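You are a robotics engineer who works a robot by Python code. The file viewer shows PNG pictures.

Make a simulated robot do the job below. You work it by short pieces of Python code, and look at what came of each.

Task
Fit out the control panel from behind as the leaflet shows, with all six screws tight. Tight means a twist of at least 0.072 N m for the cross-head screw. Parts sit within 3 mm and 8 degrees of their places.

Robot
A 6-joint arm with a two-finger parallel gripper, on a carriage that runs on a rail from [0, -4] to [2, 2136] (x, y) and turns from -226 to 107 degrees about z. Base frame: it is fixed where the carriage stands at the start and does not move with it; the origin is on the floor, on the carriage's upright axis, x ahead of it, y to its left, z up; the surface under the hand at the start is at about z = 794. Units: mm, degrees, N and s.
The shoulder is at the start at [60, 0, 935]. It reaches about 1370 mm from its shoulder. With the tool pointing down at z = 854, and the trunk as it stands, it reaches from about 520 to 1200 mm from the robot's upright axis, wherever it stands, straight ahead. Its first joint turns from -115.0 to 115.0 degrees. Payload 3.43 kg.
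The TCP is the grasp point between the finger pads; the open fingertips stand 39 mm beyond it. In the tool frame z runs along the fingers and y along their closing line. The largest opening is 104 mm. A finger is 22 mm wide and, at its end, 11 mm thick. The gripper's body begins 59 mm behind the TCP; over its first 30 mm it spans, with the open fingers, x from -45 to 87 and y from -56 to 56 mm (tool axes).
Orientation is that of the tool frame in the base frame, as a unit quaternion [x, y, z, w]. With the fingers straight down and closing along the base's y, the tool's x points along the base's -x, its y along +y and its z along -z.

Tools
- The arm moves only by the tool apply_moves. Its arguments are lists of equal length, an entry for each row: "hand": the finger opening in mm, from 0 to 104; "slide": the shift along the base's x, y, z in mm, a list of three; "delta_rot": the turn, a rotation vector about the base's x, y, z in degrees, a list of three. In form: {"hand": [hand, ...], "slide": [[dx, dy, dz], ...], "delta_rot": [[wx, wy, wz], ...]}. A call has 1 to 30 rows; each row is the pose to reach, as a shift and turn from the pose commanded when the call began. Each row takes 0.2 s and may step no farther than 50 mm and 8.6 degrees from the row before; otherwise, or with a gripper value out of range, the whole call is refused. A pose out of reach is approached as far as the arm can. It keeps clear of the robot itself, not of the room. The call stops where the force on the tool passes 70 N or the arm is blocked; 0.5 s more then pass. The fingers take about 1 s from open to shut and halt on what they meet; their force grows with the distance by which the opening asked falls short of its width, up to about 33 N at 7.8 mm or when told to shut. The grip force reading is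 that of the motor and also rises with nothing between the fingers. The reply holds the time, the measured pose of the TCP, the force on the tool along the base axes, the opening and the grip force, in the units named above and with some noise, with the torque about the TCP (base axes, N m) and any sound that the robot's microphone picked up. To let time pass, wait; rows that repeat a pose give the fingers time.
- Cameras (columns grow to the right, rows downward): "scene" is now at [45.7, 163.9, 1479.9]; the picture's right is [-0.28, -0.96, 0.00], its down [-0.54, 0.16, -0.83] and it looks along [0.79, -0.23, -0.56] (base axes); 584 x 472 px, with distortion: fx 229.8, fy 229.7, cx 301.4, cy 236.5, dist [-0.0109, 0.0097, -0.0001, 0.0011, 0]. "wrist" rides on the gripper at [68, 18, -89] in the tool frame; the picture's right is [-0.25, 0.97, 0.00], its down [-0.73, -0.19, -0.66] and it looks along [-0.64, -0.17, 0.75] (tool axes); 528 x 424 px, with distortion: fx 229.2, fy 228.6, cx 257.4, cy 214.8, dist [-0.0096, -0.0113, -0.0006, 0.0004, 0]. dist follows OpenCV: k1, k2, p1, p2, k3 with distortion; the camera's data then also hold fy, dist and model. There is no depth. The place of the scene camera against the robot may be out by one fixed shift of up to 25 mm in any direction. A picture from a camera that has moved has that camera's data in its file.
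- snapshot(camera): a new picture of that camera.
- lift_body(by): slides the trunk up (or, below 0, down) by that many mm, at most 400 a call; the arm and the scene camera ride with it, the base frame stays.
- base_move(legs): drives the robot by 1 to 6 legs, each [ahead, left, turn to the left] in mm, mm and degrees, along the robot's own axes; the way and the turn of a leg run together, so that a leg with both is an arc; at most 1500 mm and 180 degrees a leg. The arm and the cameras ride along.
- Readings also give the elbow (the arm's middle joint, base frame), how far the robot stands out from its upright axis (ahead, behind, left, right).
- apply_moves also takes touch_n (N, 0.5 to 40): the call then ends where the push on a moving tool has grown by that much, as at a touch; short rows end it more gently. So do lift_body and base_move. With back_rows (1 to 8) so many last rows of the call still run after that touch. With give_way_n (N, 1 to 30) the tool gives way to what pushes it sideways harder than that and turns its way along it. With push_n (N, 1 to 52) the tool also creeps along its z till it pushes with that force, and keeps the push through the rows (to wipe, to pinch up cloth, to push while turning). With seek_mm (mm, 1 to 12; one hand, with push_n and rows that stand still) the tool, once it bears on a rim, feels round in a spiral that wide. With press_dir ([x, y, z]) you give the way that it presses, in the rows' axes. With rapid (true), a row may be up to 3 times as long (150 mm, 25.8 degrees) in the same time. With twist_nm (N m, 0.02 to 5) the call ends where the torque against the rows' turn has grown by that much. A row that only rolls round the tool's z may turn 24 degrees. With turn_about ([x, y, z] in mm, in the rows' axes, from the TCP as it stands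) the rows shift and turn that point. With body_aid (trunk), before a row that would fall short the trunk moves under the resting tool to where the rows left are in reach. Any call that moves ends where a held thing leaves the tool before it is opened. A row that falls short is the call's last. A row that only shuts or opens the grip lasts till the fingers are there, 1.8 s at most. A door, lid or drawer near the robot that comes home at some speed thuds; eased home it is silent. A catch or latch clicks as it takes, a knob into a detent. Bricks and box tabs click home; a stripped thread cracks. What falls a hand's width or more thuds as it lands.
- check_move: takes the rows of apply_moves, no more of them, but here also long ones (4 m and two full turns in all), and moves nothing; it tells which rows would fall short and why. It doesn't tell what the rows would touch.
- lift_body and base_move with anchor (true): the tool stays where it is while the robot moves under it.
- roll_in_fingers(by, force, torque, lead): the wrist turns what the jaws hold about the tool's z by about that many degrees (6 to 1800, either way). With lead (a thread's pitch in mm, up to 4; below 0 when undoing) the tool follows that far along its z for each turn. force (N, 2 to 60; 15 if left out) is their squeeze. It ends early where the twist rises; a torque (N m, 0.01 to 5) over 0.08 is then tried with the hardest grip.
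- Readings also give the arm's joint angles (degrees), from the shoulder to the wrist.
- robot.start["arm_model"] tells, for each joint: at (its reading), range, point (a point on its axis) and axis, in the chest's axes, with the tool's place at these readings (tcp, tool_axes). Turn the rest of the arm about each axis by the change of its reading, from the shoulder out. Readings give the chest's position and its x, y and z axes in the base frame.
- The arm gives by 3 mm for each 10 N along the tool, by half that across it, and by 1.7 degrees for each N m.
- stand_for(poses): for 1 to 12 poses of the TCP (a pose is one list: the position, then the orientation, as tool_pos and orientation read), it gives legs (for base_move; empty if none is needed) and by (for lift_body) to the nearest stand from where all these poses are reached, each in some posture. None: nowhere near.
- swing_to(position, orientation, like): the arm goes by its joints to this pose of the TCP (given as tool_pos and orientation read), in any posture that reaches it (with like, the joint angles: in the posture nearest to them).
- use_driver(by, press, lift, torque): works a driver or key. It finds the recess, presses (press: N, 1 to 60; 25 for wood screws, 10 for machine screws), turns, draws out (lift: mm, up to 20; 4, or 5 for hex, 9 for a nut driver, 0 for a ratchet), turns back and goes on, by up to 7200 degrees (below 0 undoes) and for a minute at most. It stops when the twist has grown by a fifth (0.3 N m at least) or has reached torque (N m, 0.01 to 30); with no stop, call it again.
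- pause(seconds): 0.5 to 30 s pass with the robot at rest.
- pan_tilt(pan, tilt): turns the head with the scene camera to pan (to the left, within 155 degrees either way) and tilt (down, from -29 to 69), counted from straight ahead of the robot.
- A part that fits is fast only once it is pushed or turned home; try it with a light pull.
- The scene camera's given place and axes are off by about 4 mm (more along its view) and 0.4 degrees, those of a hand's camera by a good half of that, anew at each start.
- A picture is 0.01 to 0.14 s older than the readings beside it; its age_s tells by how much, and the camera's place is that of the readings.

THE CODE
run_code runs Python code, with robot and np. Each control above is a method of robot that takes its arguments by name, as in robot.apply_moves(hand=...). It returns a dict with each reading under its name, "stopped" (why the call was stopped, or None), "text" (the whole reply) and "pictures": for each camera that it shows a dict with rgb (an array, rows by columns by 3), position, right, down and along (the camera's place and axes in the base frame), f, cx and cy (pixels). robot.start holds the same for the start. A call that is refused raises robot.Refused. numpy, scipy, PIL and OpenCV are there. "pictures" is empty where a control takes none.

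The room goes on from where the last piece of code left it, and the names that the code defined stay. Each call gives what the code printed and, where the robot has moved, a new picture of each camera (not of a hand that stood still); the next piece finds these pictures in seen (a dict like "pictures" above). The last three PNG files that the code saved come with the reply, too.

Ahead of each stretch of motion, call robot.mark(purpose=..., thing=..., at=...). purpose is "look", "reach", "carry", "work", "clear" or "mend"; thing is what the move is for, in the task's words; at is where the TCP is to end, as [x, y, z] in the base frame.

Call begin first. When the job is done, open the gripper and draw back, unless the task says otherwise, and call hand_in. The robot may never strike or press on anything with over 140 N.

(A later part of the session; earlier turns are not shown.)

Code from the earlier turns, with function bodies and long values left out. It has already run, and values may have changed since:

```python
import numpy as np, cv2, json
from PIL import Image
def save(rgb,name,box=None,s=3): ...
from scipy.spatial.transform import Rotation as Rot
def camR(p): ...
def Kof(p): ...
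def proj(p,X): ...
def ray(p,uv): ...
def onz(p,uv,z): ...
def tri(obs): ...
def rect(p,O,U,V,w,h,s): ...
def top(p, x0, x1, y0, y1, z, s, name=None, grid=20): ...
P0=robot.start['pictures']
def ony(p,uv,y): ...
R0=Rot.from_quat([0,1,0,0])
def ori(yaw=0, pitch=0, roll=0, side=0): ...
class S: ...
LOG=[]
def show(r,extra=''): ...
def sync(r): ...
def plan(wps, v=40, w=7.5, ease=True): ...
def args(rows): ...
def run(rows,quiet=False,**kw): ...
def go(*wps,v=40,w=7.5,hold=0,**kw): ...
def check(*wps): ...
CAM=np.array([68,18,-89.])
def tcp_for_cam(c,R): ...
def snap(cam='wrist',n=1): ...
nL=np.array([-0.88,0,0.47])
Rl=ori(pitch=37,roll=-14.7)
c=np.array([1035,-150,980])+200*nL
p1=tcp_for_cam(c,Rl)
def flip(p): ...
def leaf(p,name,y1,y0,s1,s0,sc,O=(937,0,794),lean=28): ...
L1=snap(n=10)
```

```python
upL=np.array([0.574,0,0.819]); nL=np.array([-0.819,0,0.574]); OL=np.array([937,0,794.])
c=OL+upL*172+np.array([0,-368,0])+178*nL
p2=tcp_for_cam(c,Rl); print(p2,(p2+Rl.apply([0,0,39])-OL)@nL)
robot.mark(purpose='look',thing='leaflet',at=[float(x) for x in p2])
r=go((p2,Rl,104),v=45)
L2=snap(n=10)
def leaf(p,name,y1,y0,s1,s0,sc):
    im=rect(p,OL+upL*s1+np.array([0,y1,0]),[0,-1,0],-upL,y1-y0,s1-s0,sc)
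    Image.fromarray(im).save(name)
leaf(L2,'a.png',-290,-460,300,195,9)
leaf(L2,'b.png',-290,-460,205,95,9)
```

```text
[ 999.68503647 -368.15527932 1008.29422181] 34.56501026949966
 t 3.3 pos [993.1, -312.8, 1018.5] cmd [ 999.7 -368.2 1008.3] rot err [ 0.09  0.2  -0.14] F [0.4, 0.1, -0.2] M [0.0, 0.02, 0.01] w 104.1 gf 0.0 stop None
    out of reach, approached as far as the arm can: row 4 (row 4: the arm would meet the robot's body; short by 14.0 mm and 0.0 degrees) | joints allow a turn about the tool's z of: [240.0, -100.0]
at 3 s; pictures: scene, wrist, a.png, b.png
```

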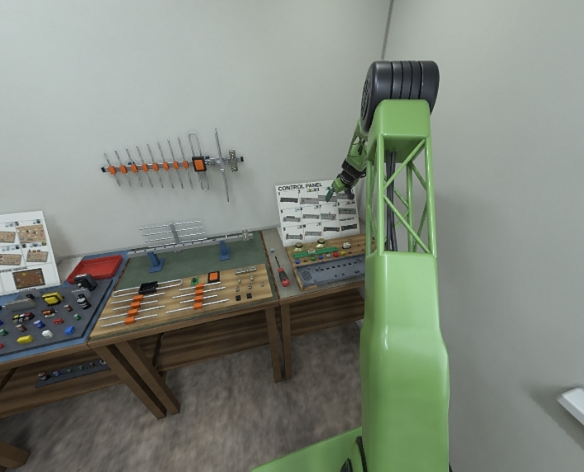

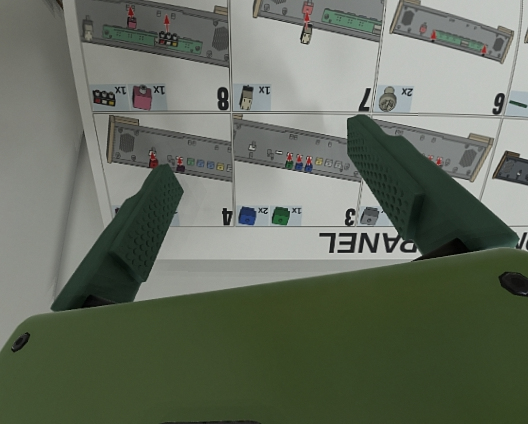

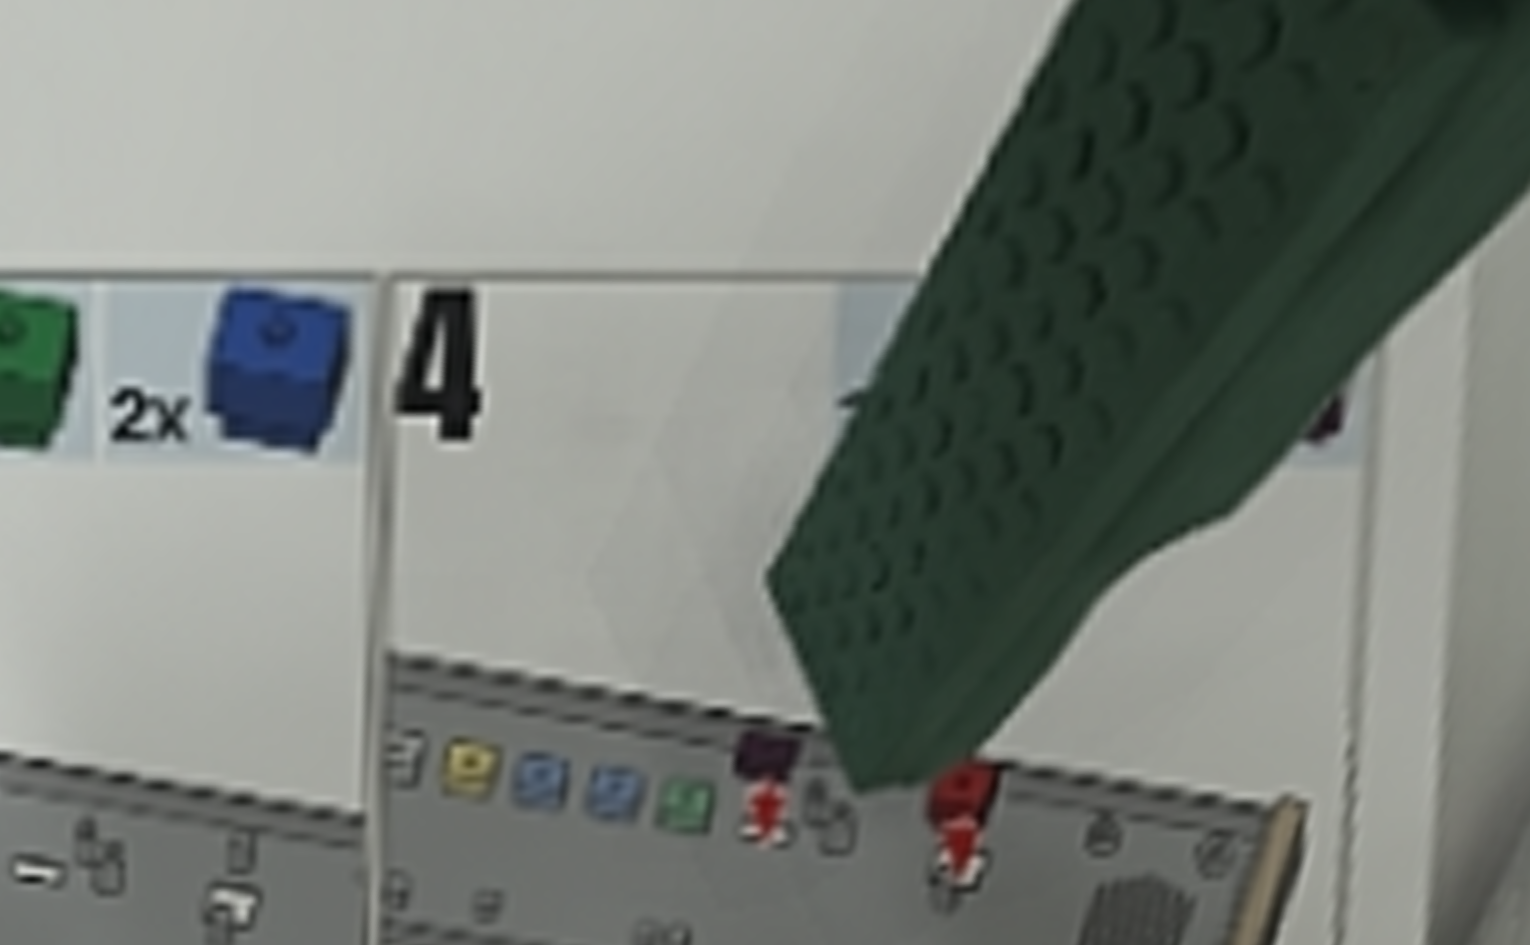

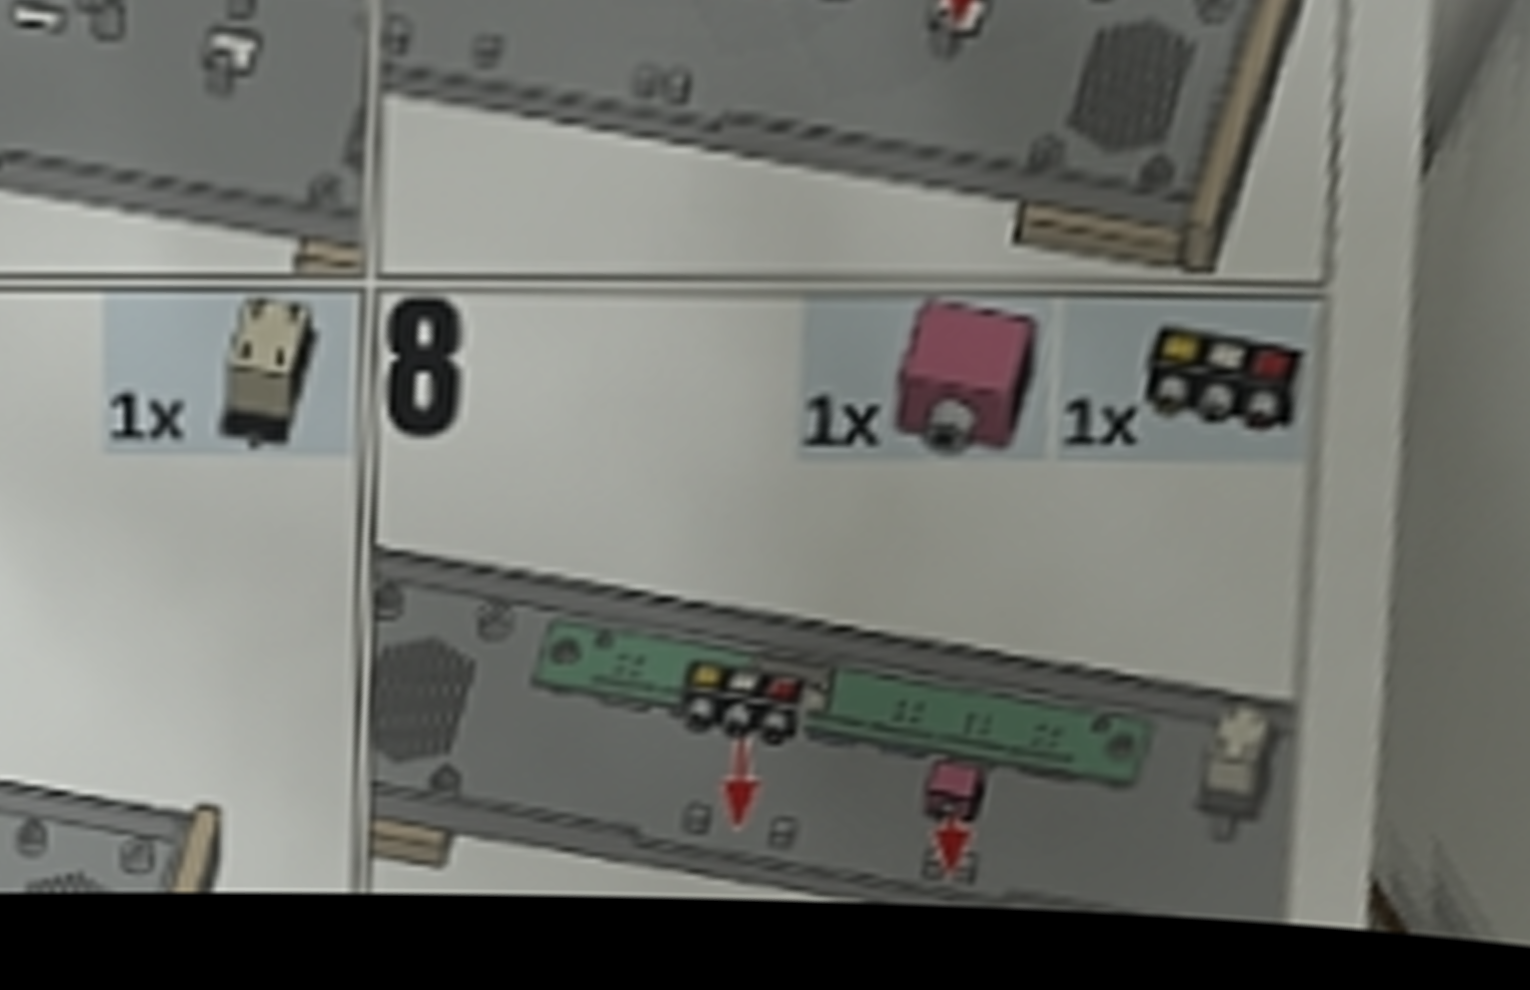

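```python
print(r['text'])
sync(r)
def run(rows,quiet=False,**kw):
    while rows:
        ch,rows=rows[:30],rows[30:]
        r=robot.apply_moves(**args(ch),**kw); S.last=r; LOG.append(r)
        if r['stopped'] or 'push_n' in kw or 'give_way_n' in kw or 'out of reach' in r['text']:
            sync(r); S.h=ch[-1][2]; rows=[]
        else: S.p,S.R,S.h=ch[-1]
    if not quiet: show(r)
    return r
for p in ([800,-300,900],[700,-460,860],[850,-480,840],[650,-460,1000]):
    print(p); check((p,R0,104))
q=[0,1,0,0]
print(robot.stand_for(poses=[[700,-460,860]+q,[850,-480,840]+q,[915,45,830]+q,[650,-40,1000]+q,[650,-460,1000]+q])['text'])
```

```text
t: 3.3
tool_pos: [993.1, -312.8, 1018.5]
orientation: [-0.12, 0.941, -0.04, 0.313]
wrist_force: [0.4, 0.1, -0.2]
moment: [0.0, 0.02, 0.01]
grip_width: 104.1
gripper_force: 0.0
joint angles: [21.2, 39.3, 0.0, 88.9, 37.5, 20.9, -67.5]
elbow: [497.3, -173.4, 1440.8]
out of reach, approached as far as the arm can: row 4 (row 4: the arm would meet the robot's body; short by 14.0 mm and 0.0 degrees)
joints allow a turn about the tool's z of: [240.0, -100.0]
trunk travel left (down, up): [-550.0, 440.0]
robot x, y, heading: [3.5, -2.1, -0.1]
stands out: [1037.0, 262.0, 2366.0, 385.0]
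chest position: [-0.9, 0.1, 934.6]
chest axes: [[1.0, 0.0002, 0.0], [-0.0002, 1.0, 0.0], [0.0, 0.0, 1.0]]
head pan, tilt: [-16.3, 34.3]
[800, -300, 900]
would fall short: row 1, 2 (row 1: the arm would meet the robot's body; short by 37.0 mm and 6.0 degrees; no clear posture reaches the last pose from here; it does with the tool turned by [-15.0, 0.0, 0.0] degrees about the base axes; with body_aid the robot looks for a place from which the rows are in reach)
[700, -460, 860]
would fall short: row 1, 2 (row 1: the arm would meet the robot's body; short by 181.0 mm and 20.0 degrees; no clear posture reaches the last pose from here; with body_aid the robot looks for a place from which the rows are in reach)
[850, -480, 840]
would fall short: row 1, 2 (row 1: the arm would meet the robot's body; short by 140.0 mm and 19.0 degrees; no clear posture reaches the last pose from here; with body_aid the robot looks for a place from which the rows are in reach)
[650, -460, 1000]
would fall short: row 1, 2 (row 1: the arm would meet the robot's body; short by 185.0 mm and 20.0 degrees; no clear posture reaches the last pose from here; with body_aid the robot looks for a place from which the rows are in reach)
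legs: [[0.2, 224.3, 0.0], [0.0, 0.0, -30.0]]
by: 0.0
at 3 s; pictures: scene, wrist
```

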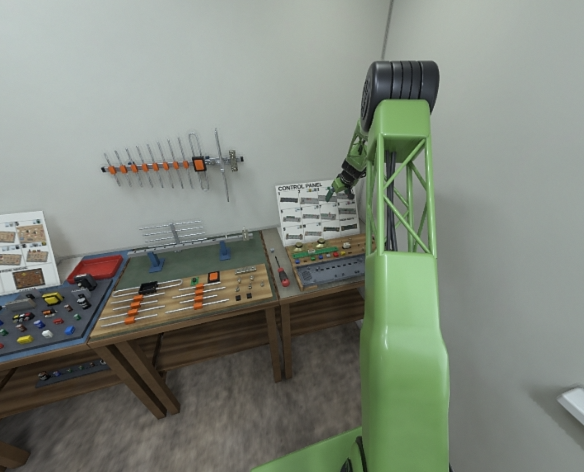

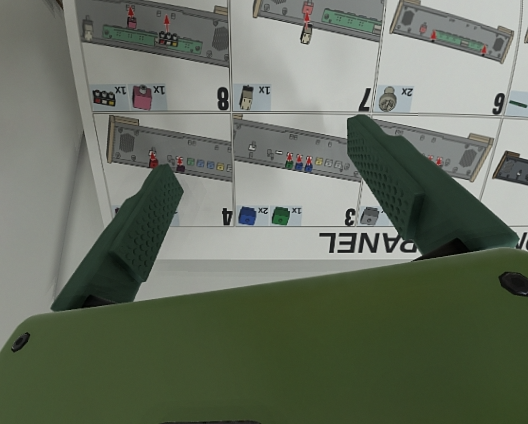

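```python
import re
def ck(p,R=R0):
    rows=plan([(p,R,104)],200,40); t=robot.check_move(**args(rows))['text']; return t
for rad,z in ((700,860),(700,1000),(950,860),(950,1050)):
    out=[]
    for b in (-30,-25,-20,-15,10,15,20,25,30,40,50):
        p=[60+(rad-60)*np.cos(np.radians(b)),(rad-60)*np.sin(np.radians(b)),z]
        t=ck(p); out.append((b,'ok' if 'every row' in t else re.findall(r'short by [\d.]+',t)[:1]))
    print(rad,z,out)
print(ck([700,500,860]))
```

```text
700 860 [(-30, ['short by 133.0']), (-25, ['short by 181.0']), (-20, 'ok'), (-15, 'ok'), (10, 'ok'), (15, 'ok'), (20, 'ok'), (25, ['short by 52.0']), (30, ['short by 114.0']), (40, ['short by 61.0']), (50, ['short by 149.0'])]
700 1000 [(-30, ['short by 185.0']), (-25, ['short by 166.0']), (-20, 'ok'), (-15, 'ok'), (10, 'ok'), (15, 'ok'), (20, 'ok'), (25, ['short by 51.0']), (30, ['short by 111.0']), (40, ['short by 60.0']), (50, ['short by 147.0'])]
950 860 [(-30, ['short by 130.0']), (-25, ['short by 102.0']), (-20, 'ok'), (-15, 'ok'), (10, 'ok'), (15, 'ok'), (20, 'ok'), (25, ['short by 70.0']), (30, ['short by 154.0']), (40, ['short by 129.0']), (50, ['short by 105.0'])]
950 1050 [(-30, ['short by 104.0']), (-25, ['short by 142.0']), (-20, 'ok'), (-15, 'ok'), (10, 'ok'), (15, 'ok'), (20, 'ok'), (25, ['short by 69.0']), (30, ['short by 151.0']), (40, ['short by 127.0']), (50, ['short by 104.0'])]
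would fall short: row 4, 5 (row 4: the arm would meet the robot's body; short by 84.0 mm and 4.0 degrees; no clear posture reaches the last pose from here; with body_aid the robot looks for a place from which the rows are in reach)
at 3 s; pictures: scene, wrist
```

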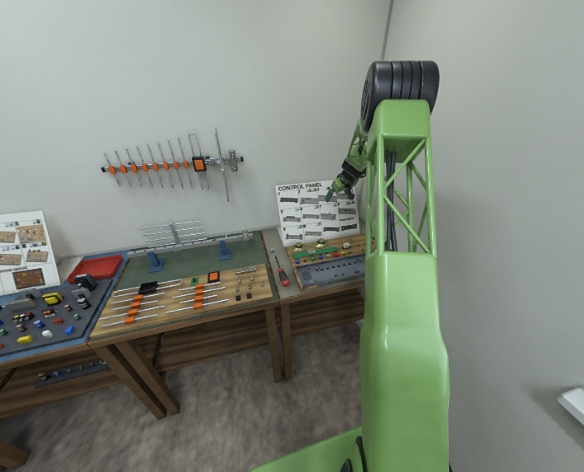

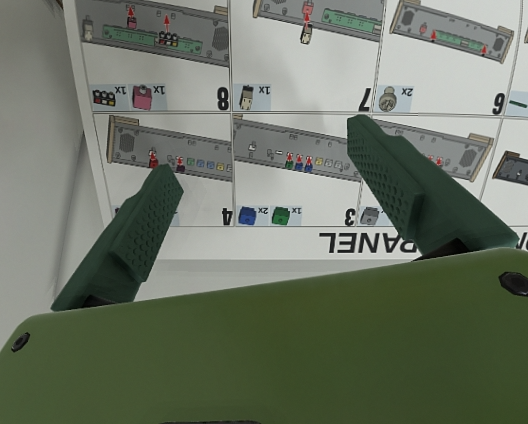

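```python
robot.mark(purpose='reach',thing='control panel',at=[float(x) for x in S.p])
r=robot.base_move(legs=[[0,0,-29.5],[-118,209,0]],anchor=True)
print(r['text']); sync(r)
```

```text
t: 13.1
tool_pos: [992.4, -310.5, 1019.2]
orientation: [-0.121, 0.94, -0.042, 0.315]
wrist_force: [0.1, -0.2, -1.5]
moment: [0.0, 0.0, 0.02]
grip_width: 104.1
gripper_force: 0.0
joint angles: [3.3, 47.2, 0.0, 71.4, 35.2, 34.0, -72.2]
elbow: [505.9, -78.6, 1367.8]
trunk travel left (down, up): [-550.0, 440.0]
robot x, y, heading: [3.5, 237.1, -29.6]
stands out: [1202.0, 1158.0, 1920.0, 479.0]
chest position: [0.0, 240.1, 934.9]
chest axes: [[0.8716, -0.4902, -0.0001], [0.4902, 0.8716, 0.0001], [0.0, -0.0001, 1.0]]
head pan, tilt: [-16.3, 34.3]
at 13 s; pictures: scene, wrist
```

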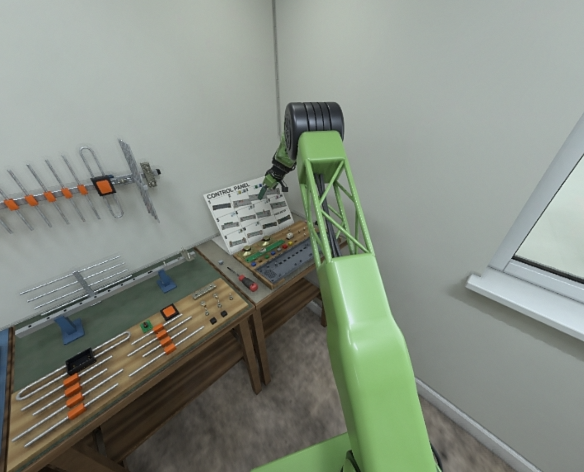

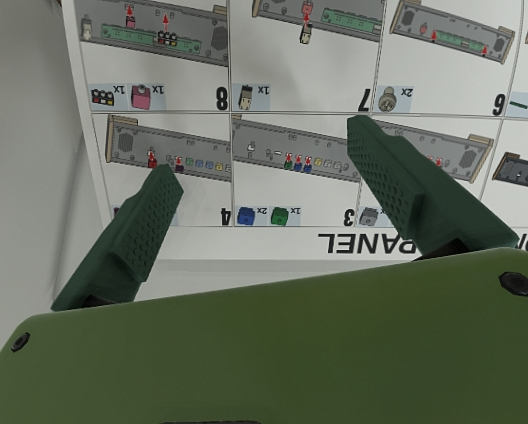

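```python
c=OL+upL*80+np.array([0,-305,0])+175*nL
p3=tcp_for_cam(c,Rl); print(p3,(p3+Rl.apply([0,0,39])-OL)@nL)
robot.mark(purpose='look',thing='leaflet',at=[float(x) for x in p3])
r=go((p3,Rl,104),v=35)
L3=snap(n=12)
leaf(L3,'a.png',-325,-445,100,20,13)
leaf(L3,'b.png',-222,-342,100,20,13)
leaf(L3,'c.png',-115,-235,105,20,12)
```

```text
[ 949.33403647 -305.15527932  931.22422181] 31.56429926949979
 t 14.1 pos [950.9, -305.2, 931.1] cmd [ 949.3 -305.2  931.2] rot err [-0.16 -0.18  0.04] F [0.2, 0.6, 0.9] M [0.03, 0.01, 0.0] w 104.1 gf 0.0 stop None
    joints allow a turn about the tool's z of: [260.0, -80.0]
at 14 s; pictures: scene, wrist, a.png, b.png, c.png
```

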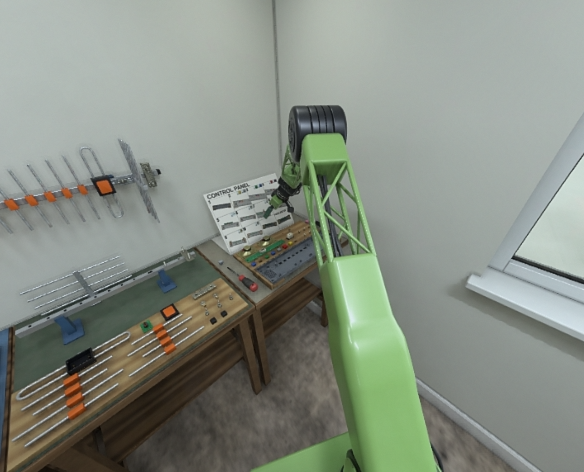

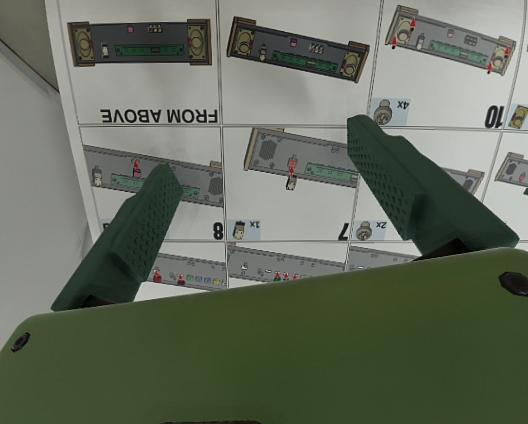

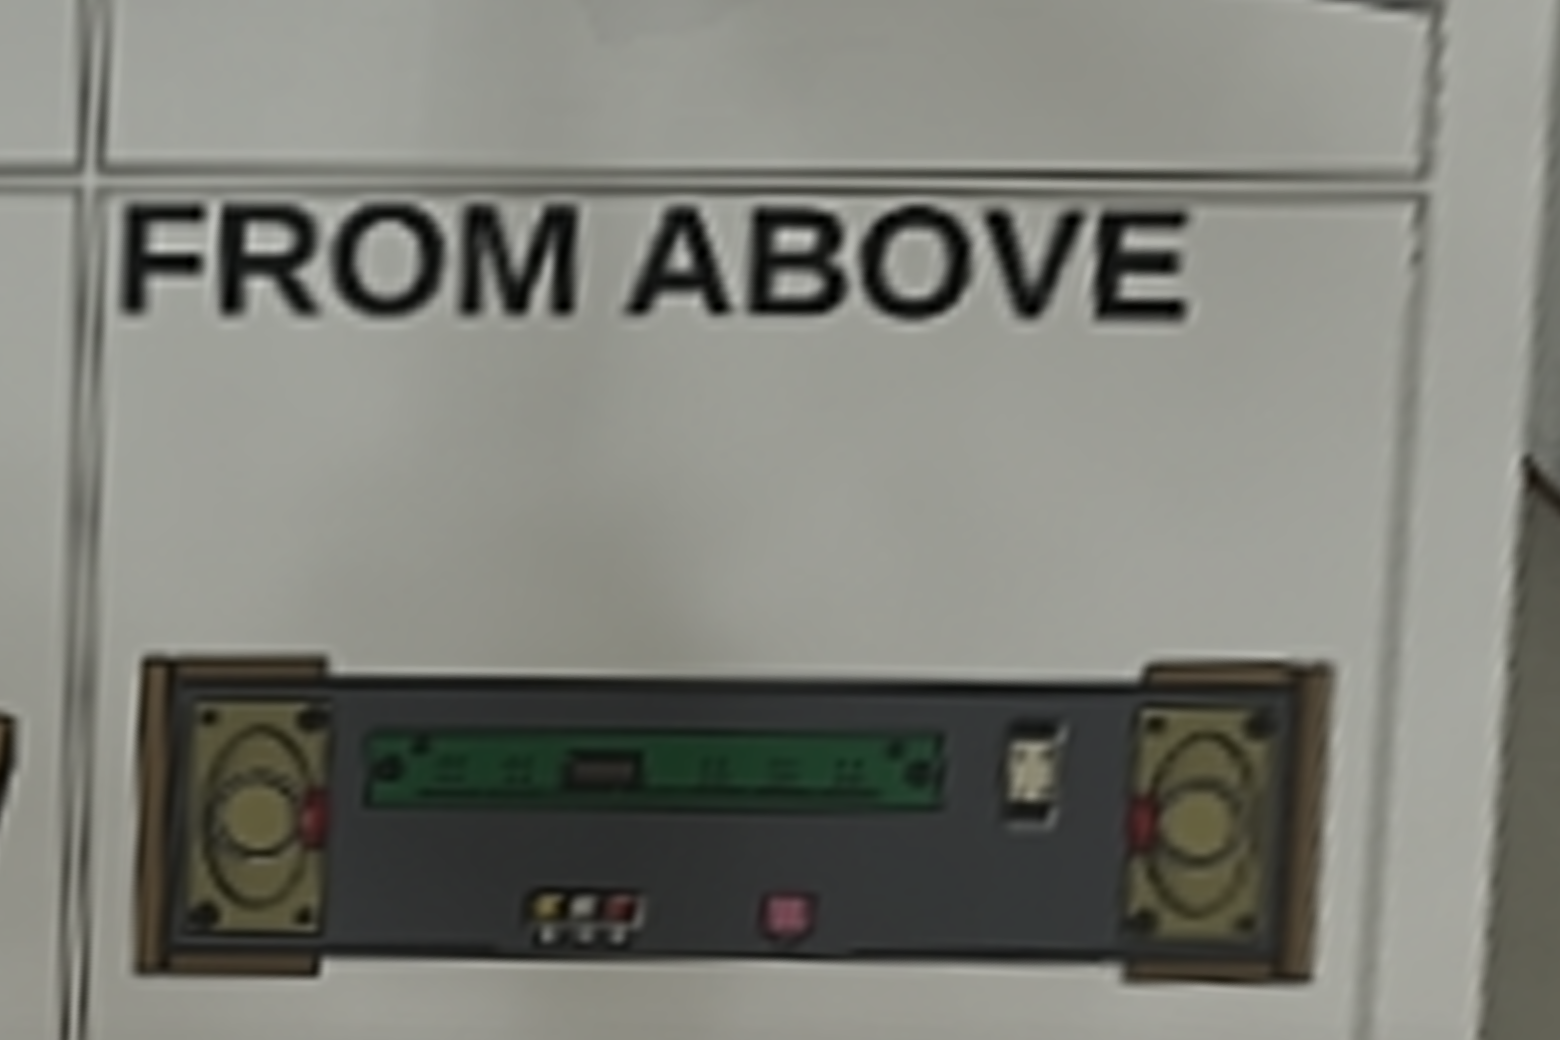

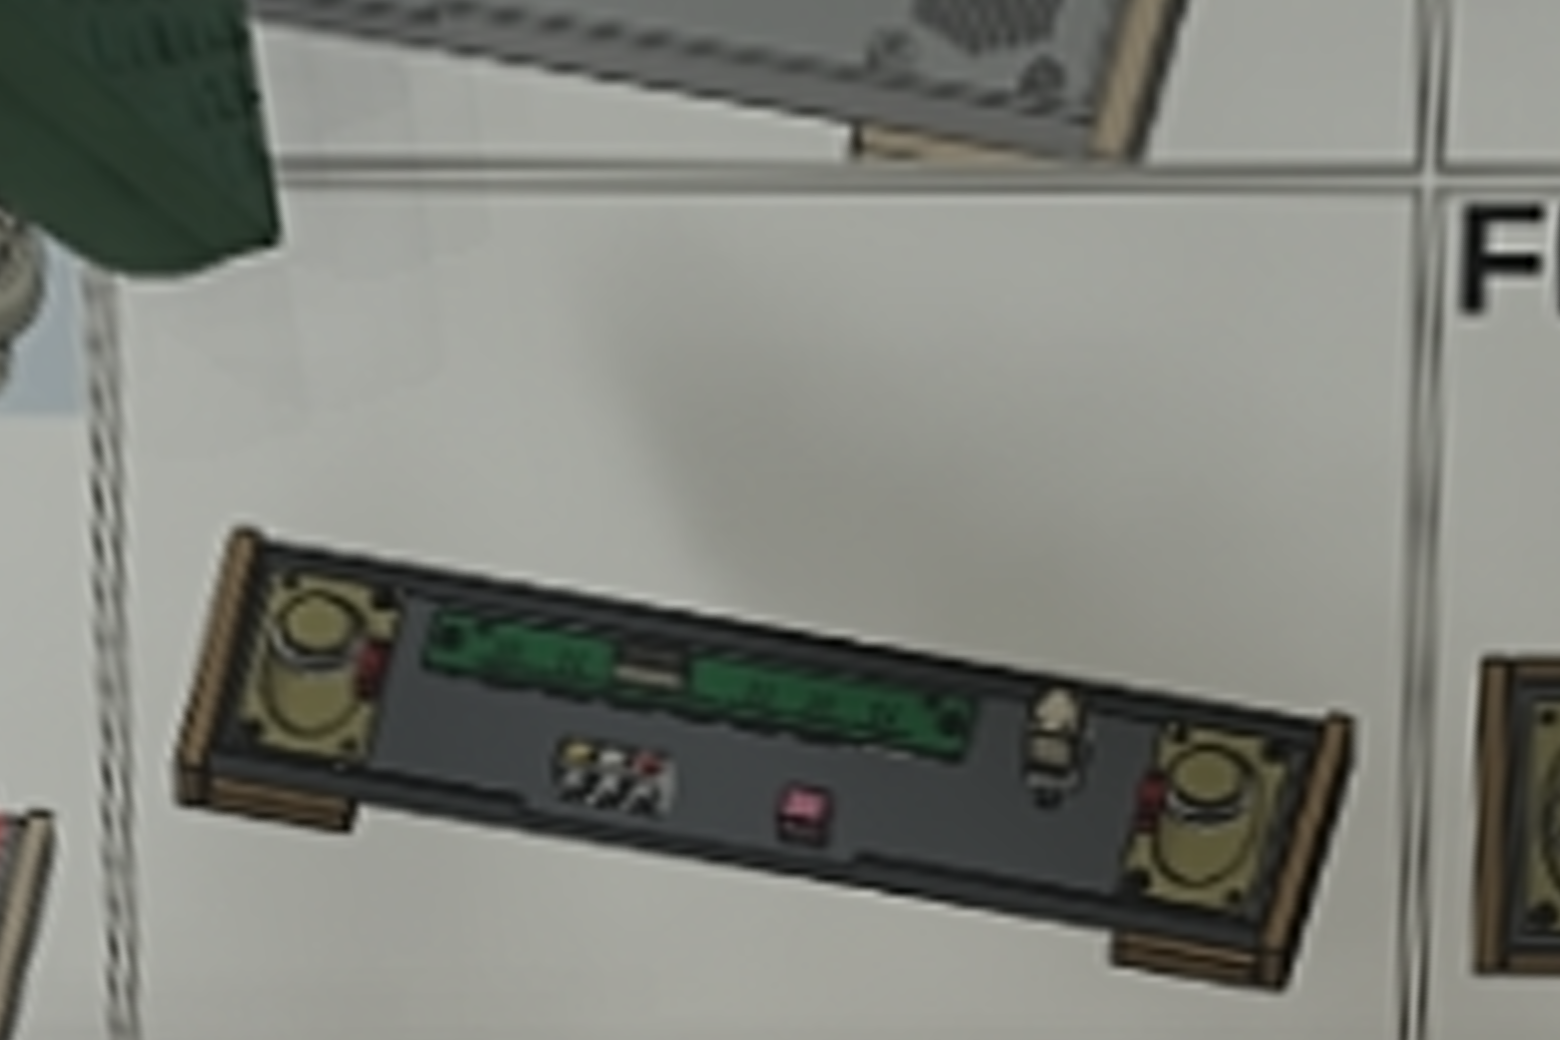

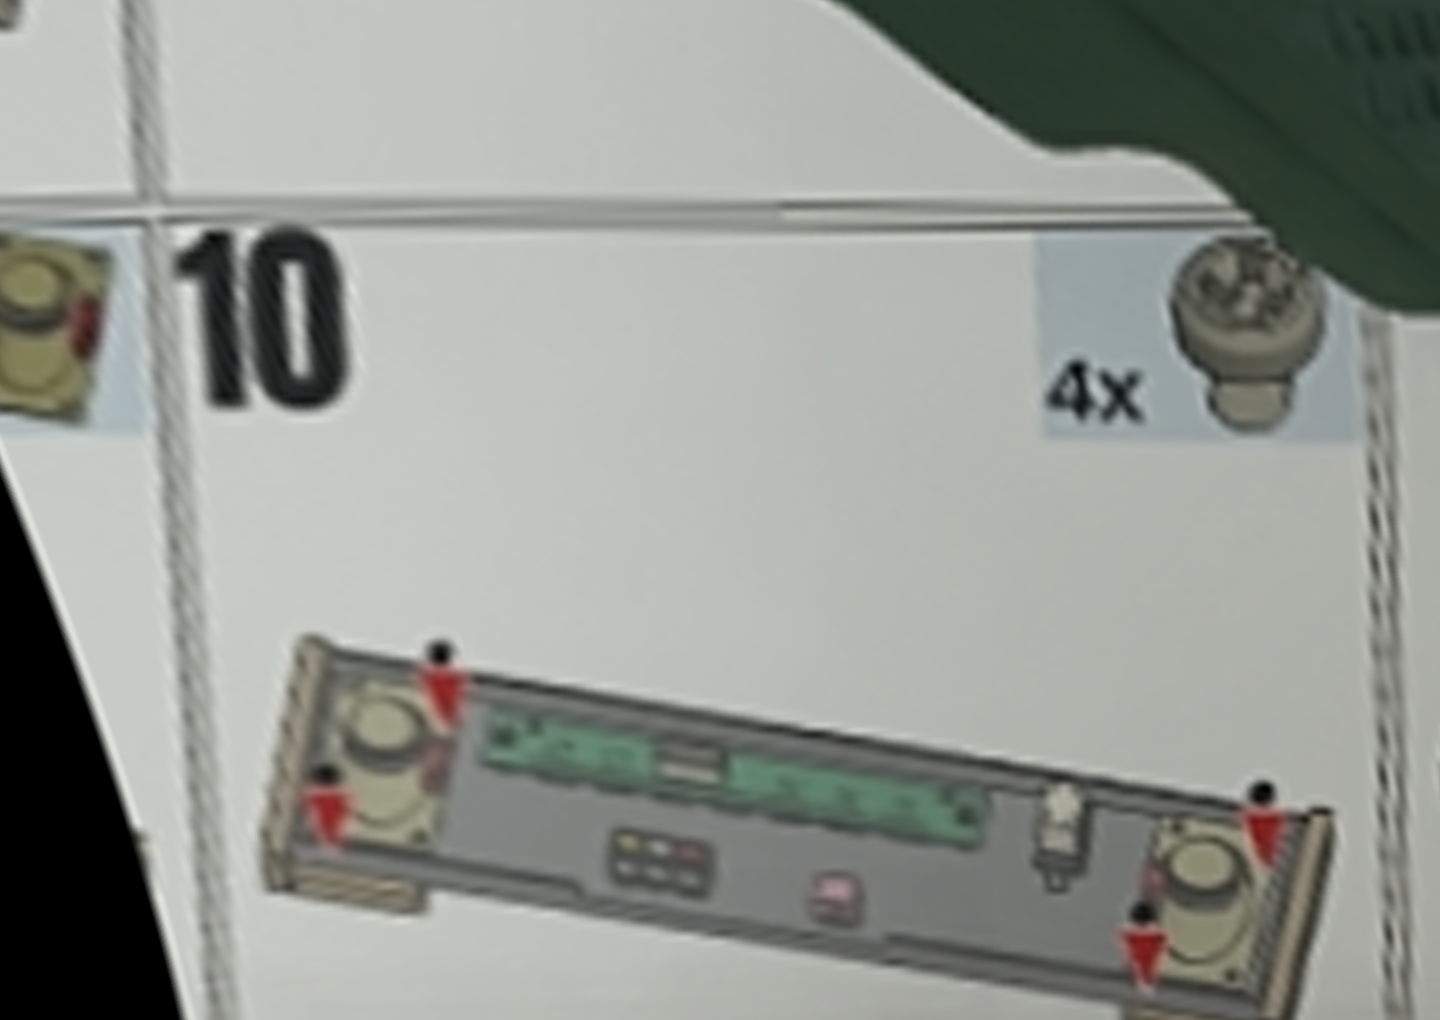

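```python
Rv=ori(roll=-14.7)
p4=np.array([765,-405,935.])
robot.mark(purpose='look',thing='loose parts beside the tray',at=[float(x) for x in p4])
r=go((p4,Rv,104),v=40)
V1=snap(n=10)
save(flip(V1),'a.png',(0,130,528,424),3)
top(V1,680,960,-560,-240,800,4.5,'b.png')
```

```text
t 15.7 pos [765.7, -404.9, 934.5] cmd [ 765. -405.  935.] rot err [ 0.14 -0.21  0.  ] F [-0.6, 0.2, -1.1] M [-0.04, -0.01, 0.0] w 104.1 gf 0.2 stop None
    joints allow a turn about the tool's z of: [220.0, -110.0]
at 16 s; pictures: scene, wrist, a.png, b.png
```

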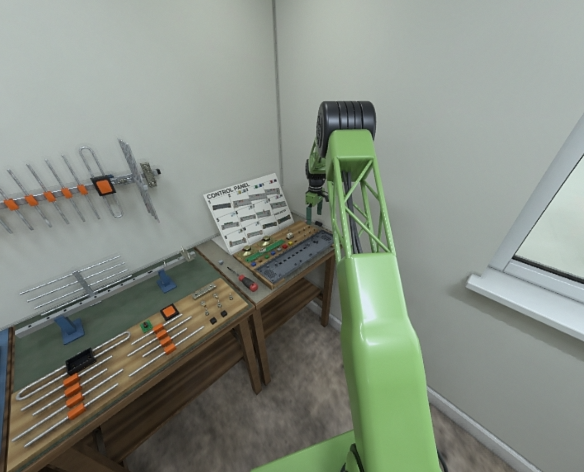

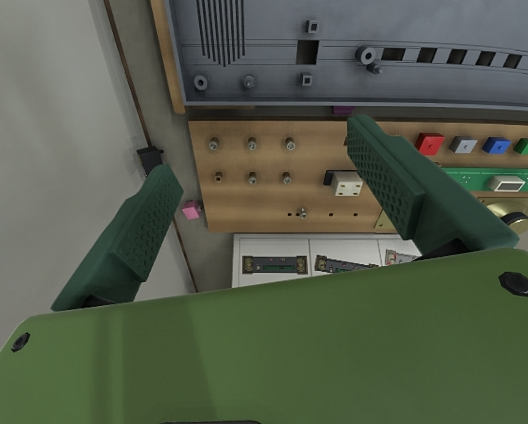

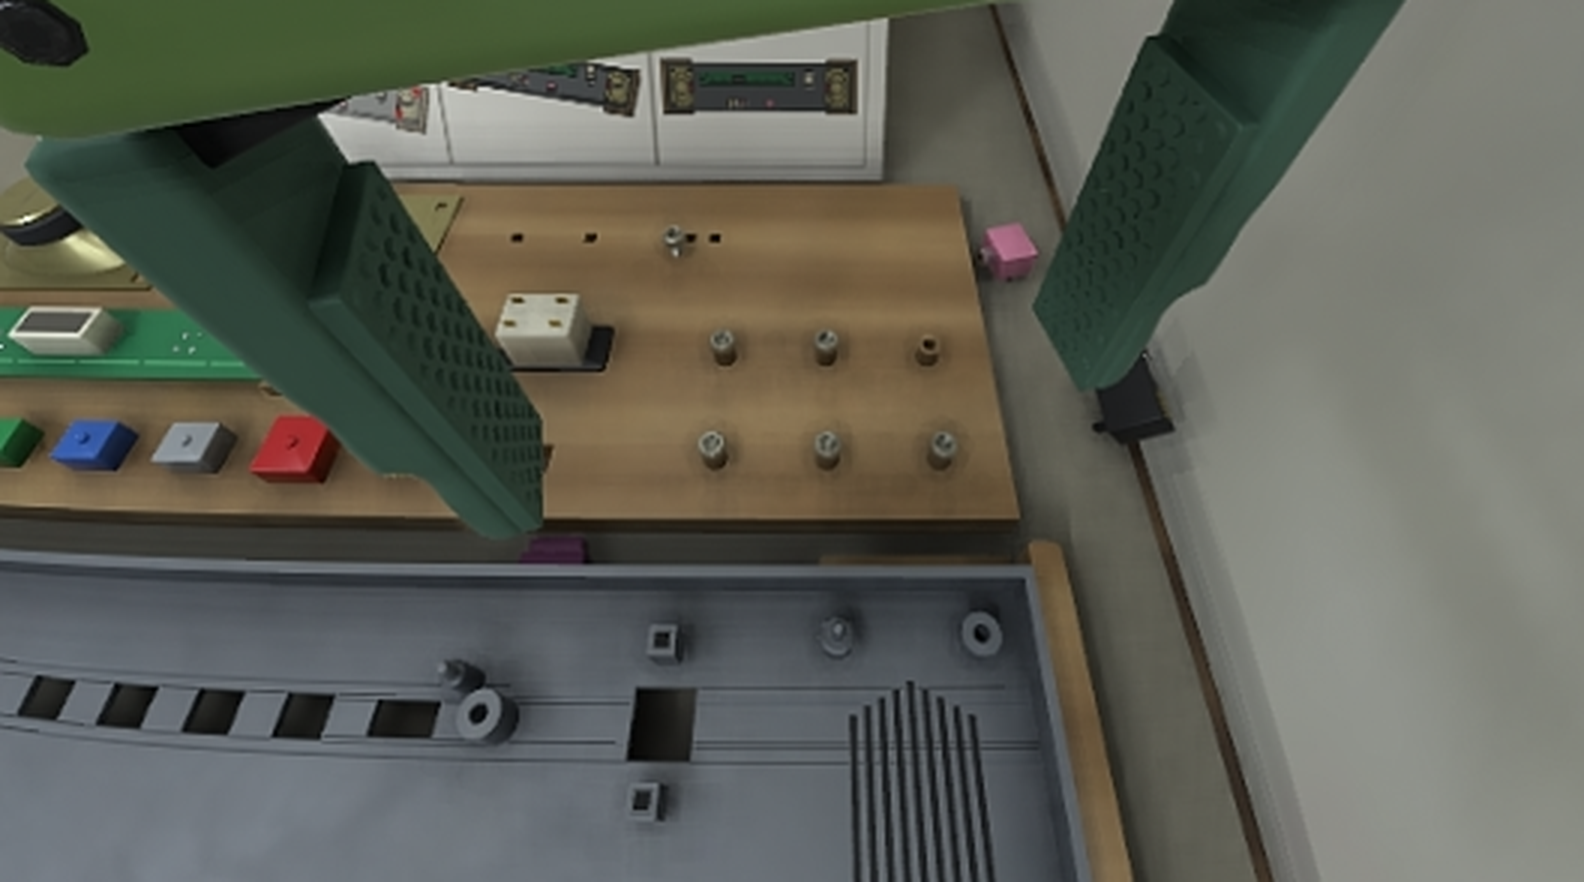

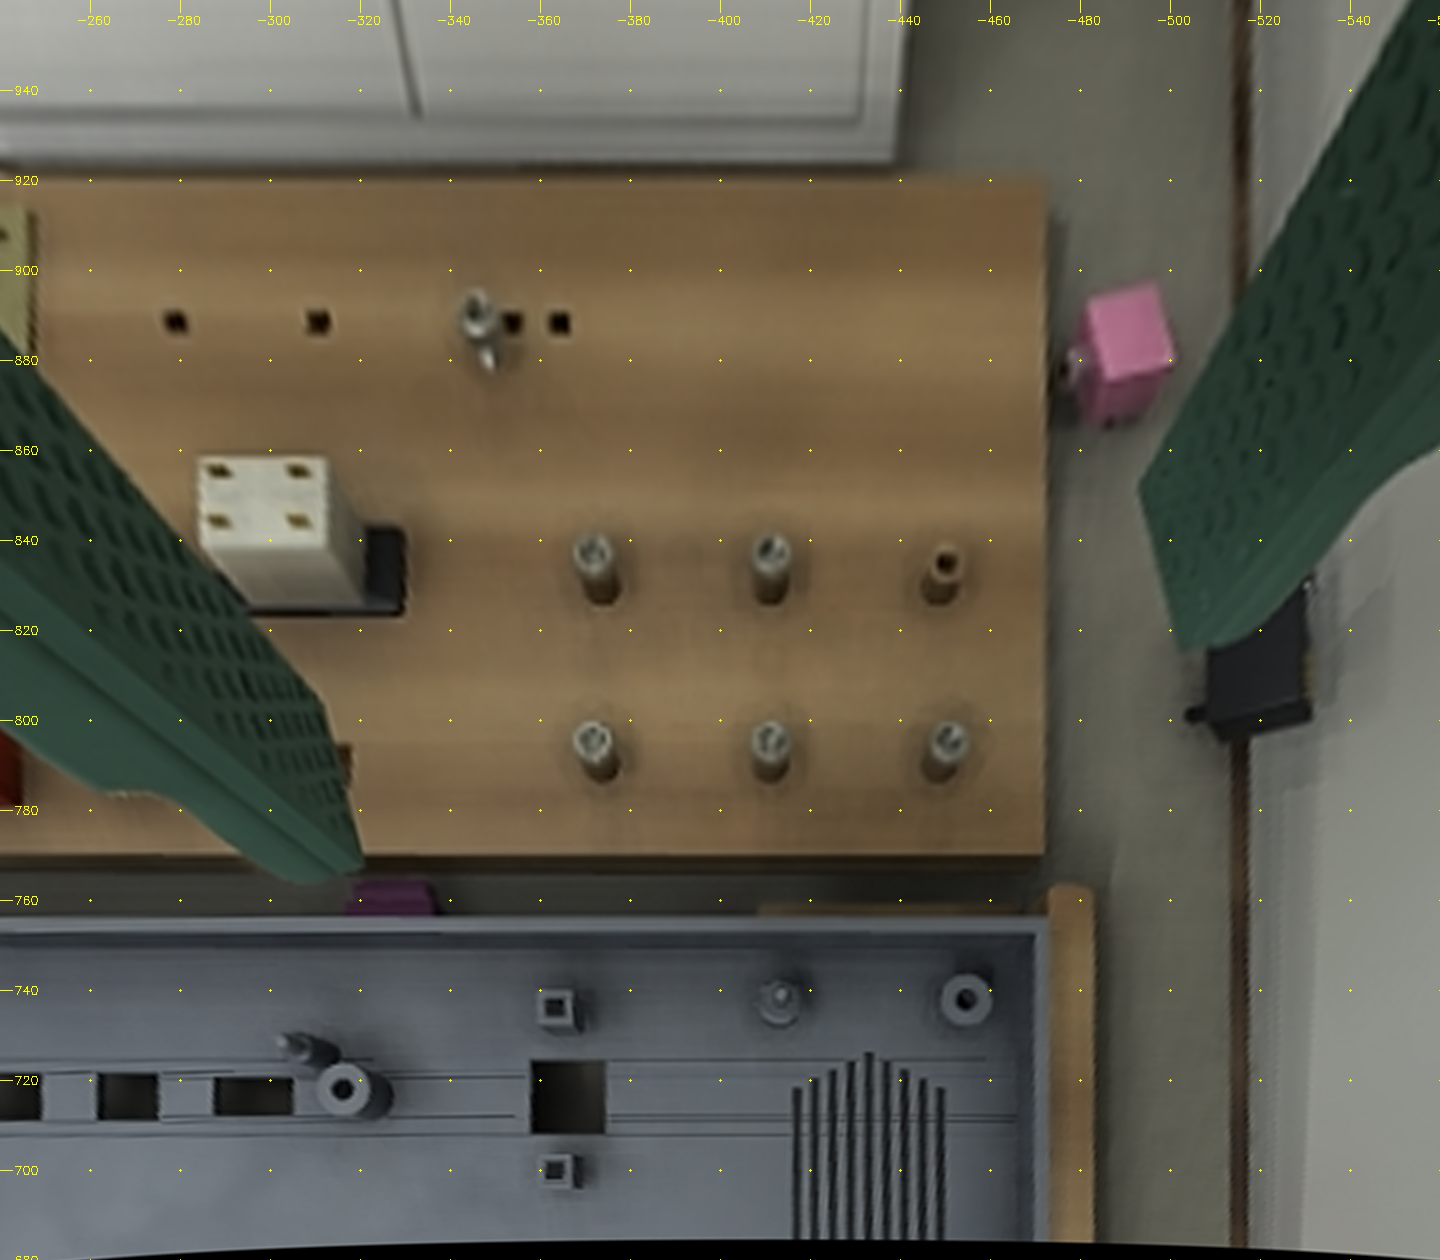

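```python
for r_,p_ in [(robot.start,P0['wrist']),(LOG[0],L1),(LOG[1],L2),(LOG[2],L3),(LOG[3],V1)]:
    R=Rot.from_quat(r_['orientation']); print(np.round(R.inv().apply(p_['position']-np.array(r_['tool_pos'])),2), np.round(R.inv().apply(p_['along']),4),np.round(R.inv().apply(p_['right']),4))
print([robot.snapshot(camera='wrist').get('tool_pos') for i in range(4)])
print(robot.snapshot(camera='wrist')['text'])
def zoom(p,box,s,name,marks=None,gain=1.0,gamma=1.0,fl=False):
    x0,y0,x1,y1=box
    a,b=np.meshgrid(x0+(np.arange(int((x1-x0)*s))+.5)/s,y0+(np.arange(int((y1-y0)*s))+.5)/s)
    im=cv2.remap(p['rgb'],a.astype(np.float32),b.astype(np.float32),cv2.INTER_LANCZOS4)
    im=np.clip(255*(im/255.*gain)**gamma,0,255).astype(np.uint8)
    st=5 if s>=12 else (10 if s>=5 else 20)
    for x in range(int(np.ceil(x0/st))*st,int(x1),st):
        c=int((x-x0)*s); cv2.line(im,(c,0),(c,8),(255,255,0),1); cv2.putText(im,str(x),(c-12,20),0,0.4,(255,255,0),1)
    for y in range(int(np.ceil(y0/st))*st,int(y1),st):
        c=int((y-y0)*s); cv2.line(im,(0,c),(8,c),(255,255,0),1); cv2.putText(im,str(y),(10,c+4),0,0.4,(255,255,0),1)
    if marks is not None:
        for u in np.atleast_2d(marks):
            cv2.drawMarker(im,(int(round((u[0]-x0)*s-.5)),int(round((u[1]-y0)*s-.5))),(255,0,0),cv2.MARKER_CROSS,7,1)
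    if name: Image.fromarray(im).save(name)
    return im
W0=P0['wrist']
zoom(W0,(0,90,160,250),8,'a.png',gamma=0.8)
zoom(V1,(120,110,240,240),10,'b.png',gamma=0.7)
```

```text
[ 67.58  17.3  -90.37] [-0.637  -0.1667  0.7526] [-2.535e-01  9.674e-01 -4.000e-04]
[ 68.09  15.62 -91.39] [-0.6369 -0.1638  0.7534] [-0.2507  0.9681 -0.0016]
[ 66.87  18.67 -89.51] [-0.6364 -0.1641  0.7538] [-0.2519  0.9678 -0.002 ]
[ 68.03  17.42 -89.28] [-0.6346 -0.1686  0.7542] [-0.255   0.9669  0.0016]
[ 68.73  16.92 -88.47] [-0.6344 -0.1651  0.7551] [-2.517e-01  9.678e-01  2.000e-04]
[None, None, None, None]
taken
at 16 s; pictures: a.png, b.png
```

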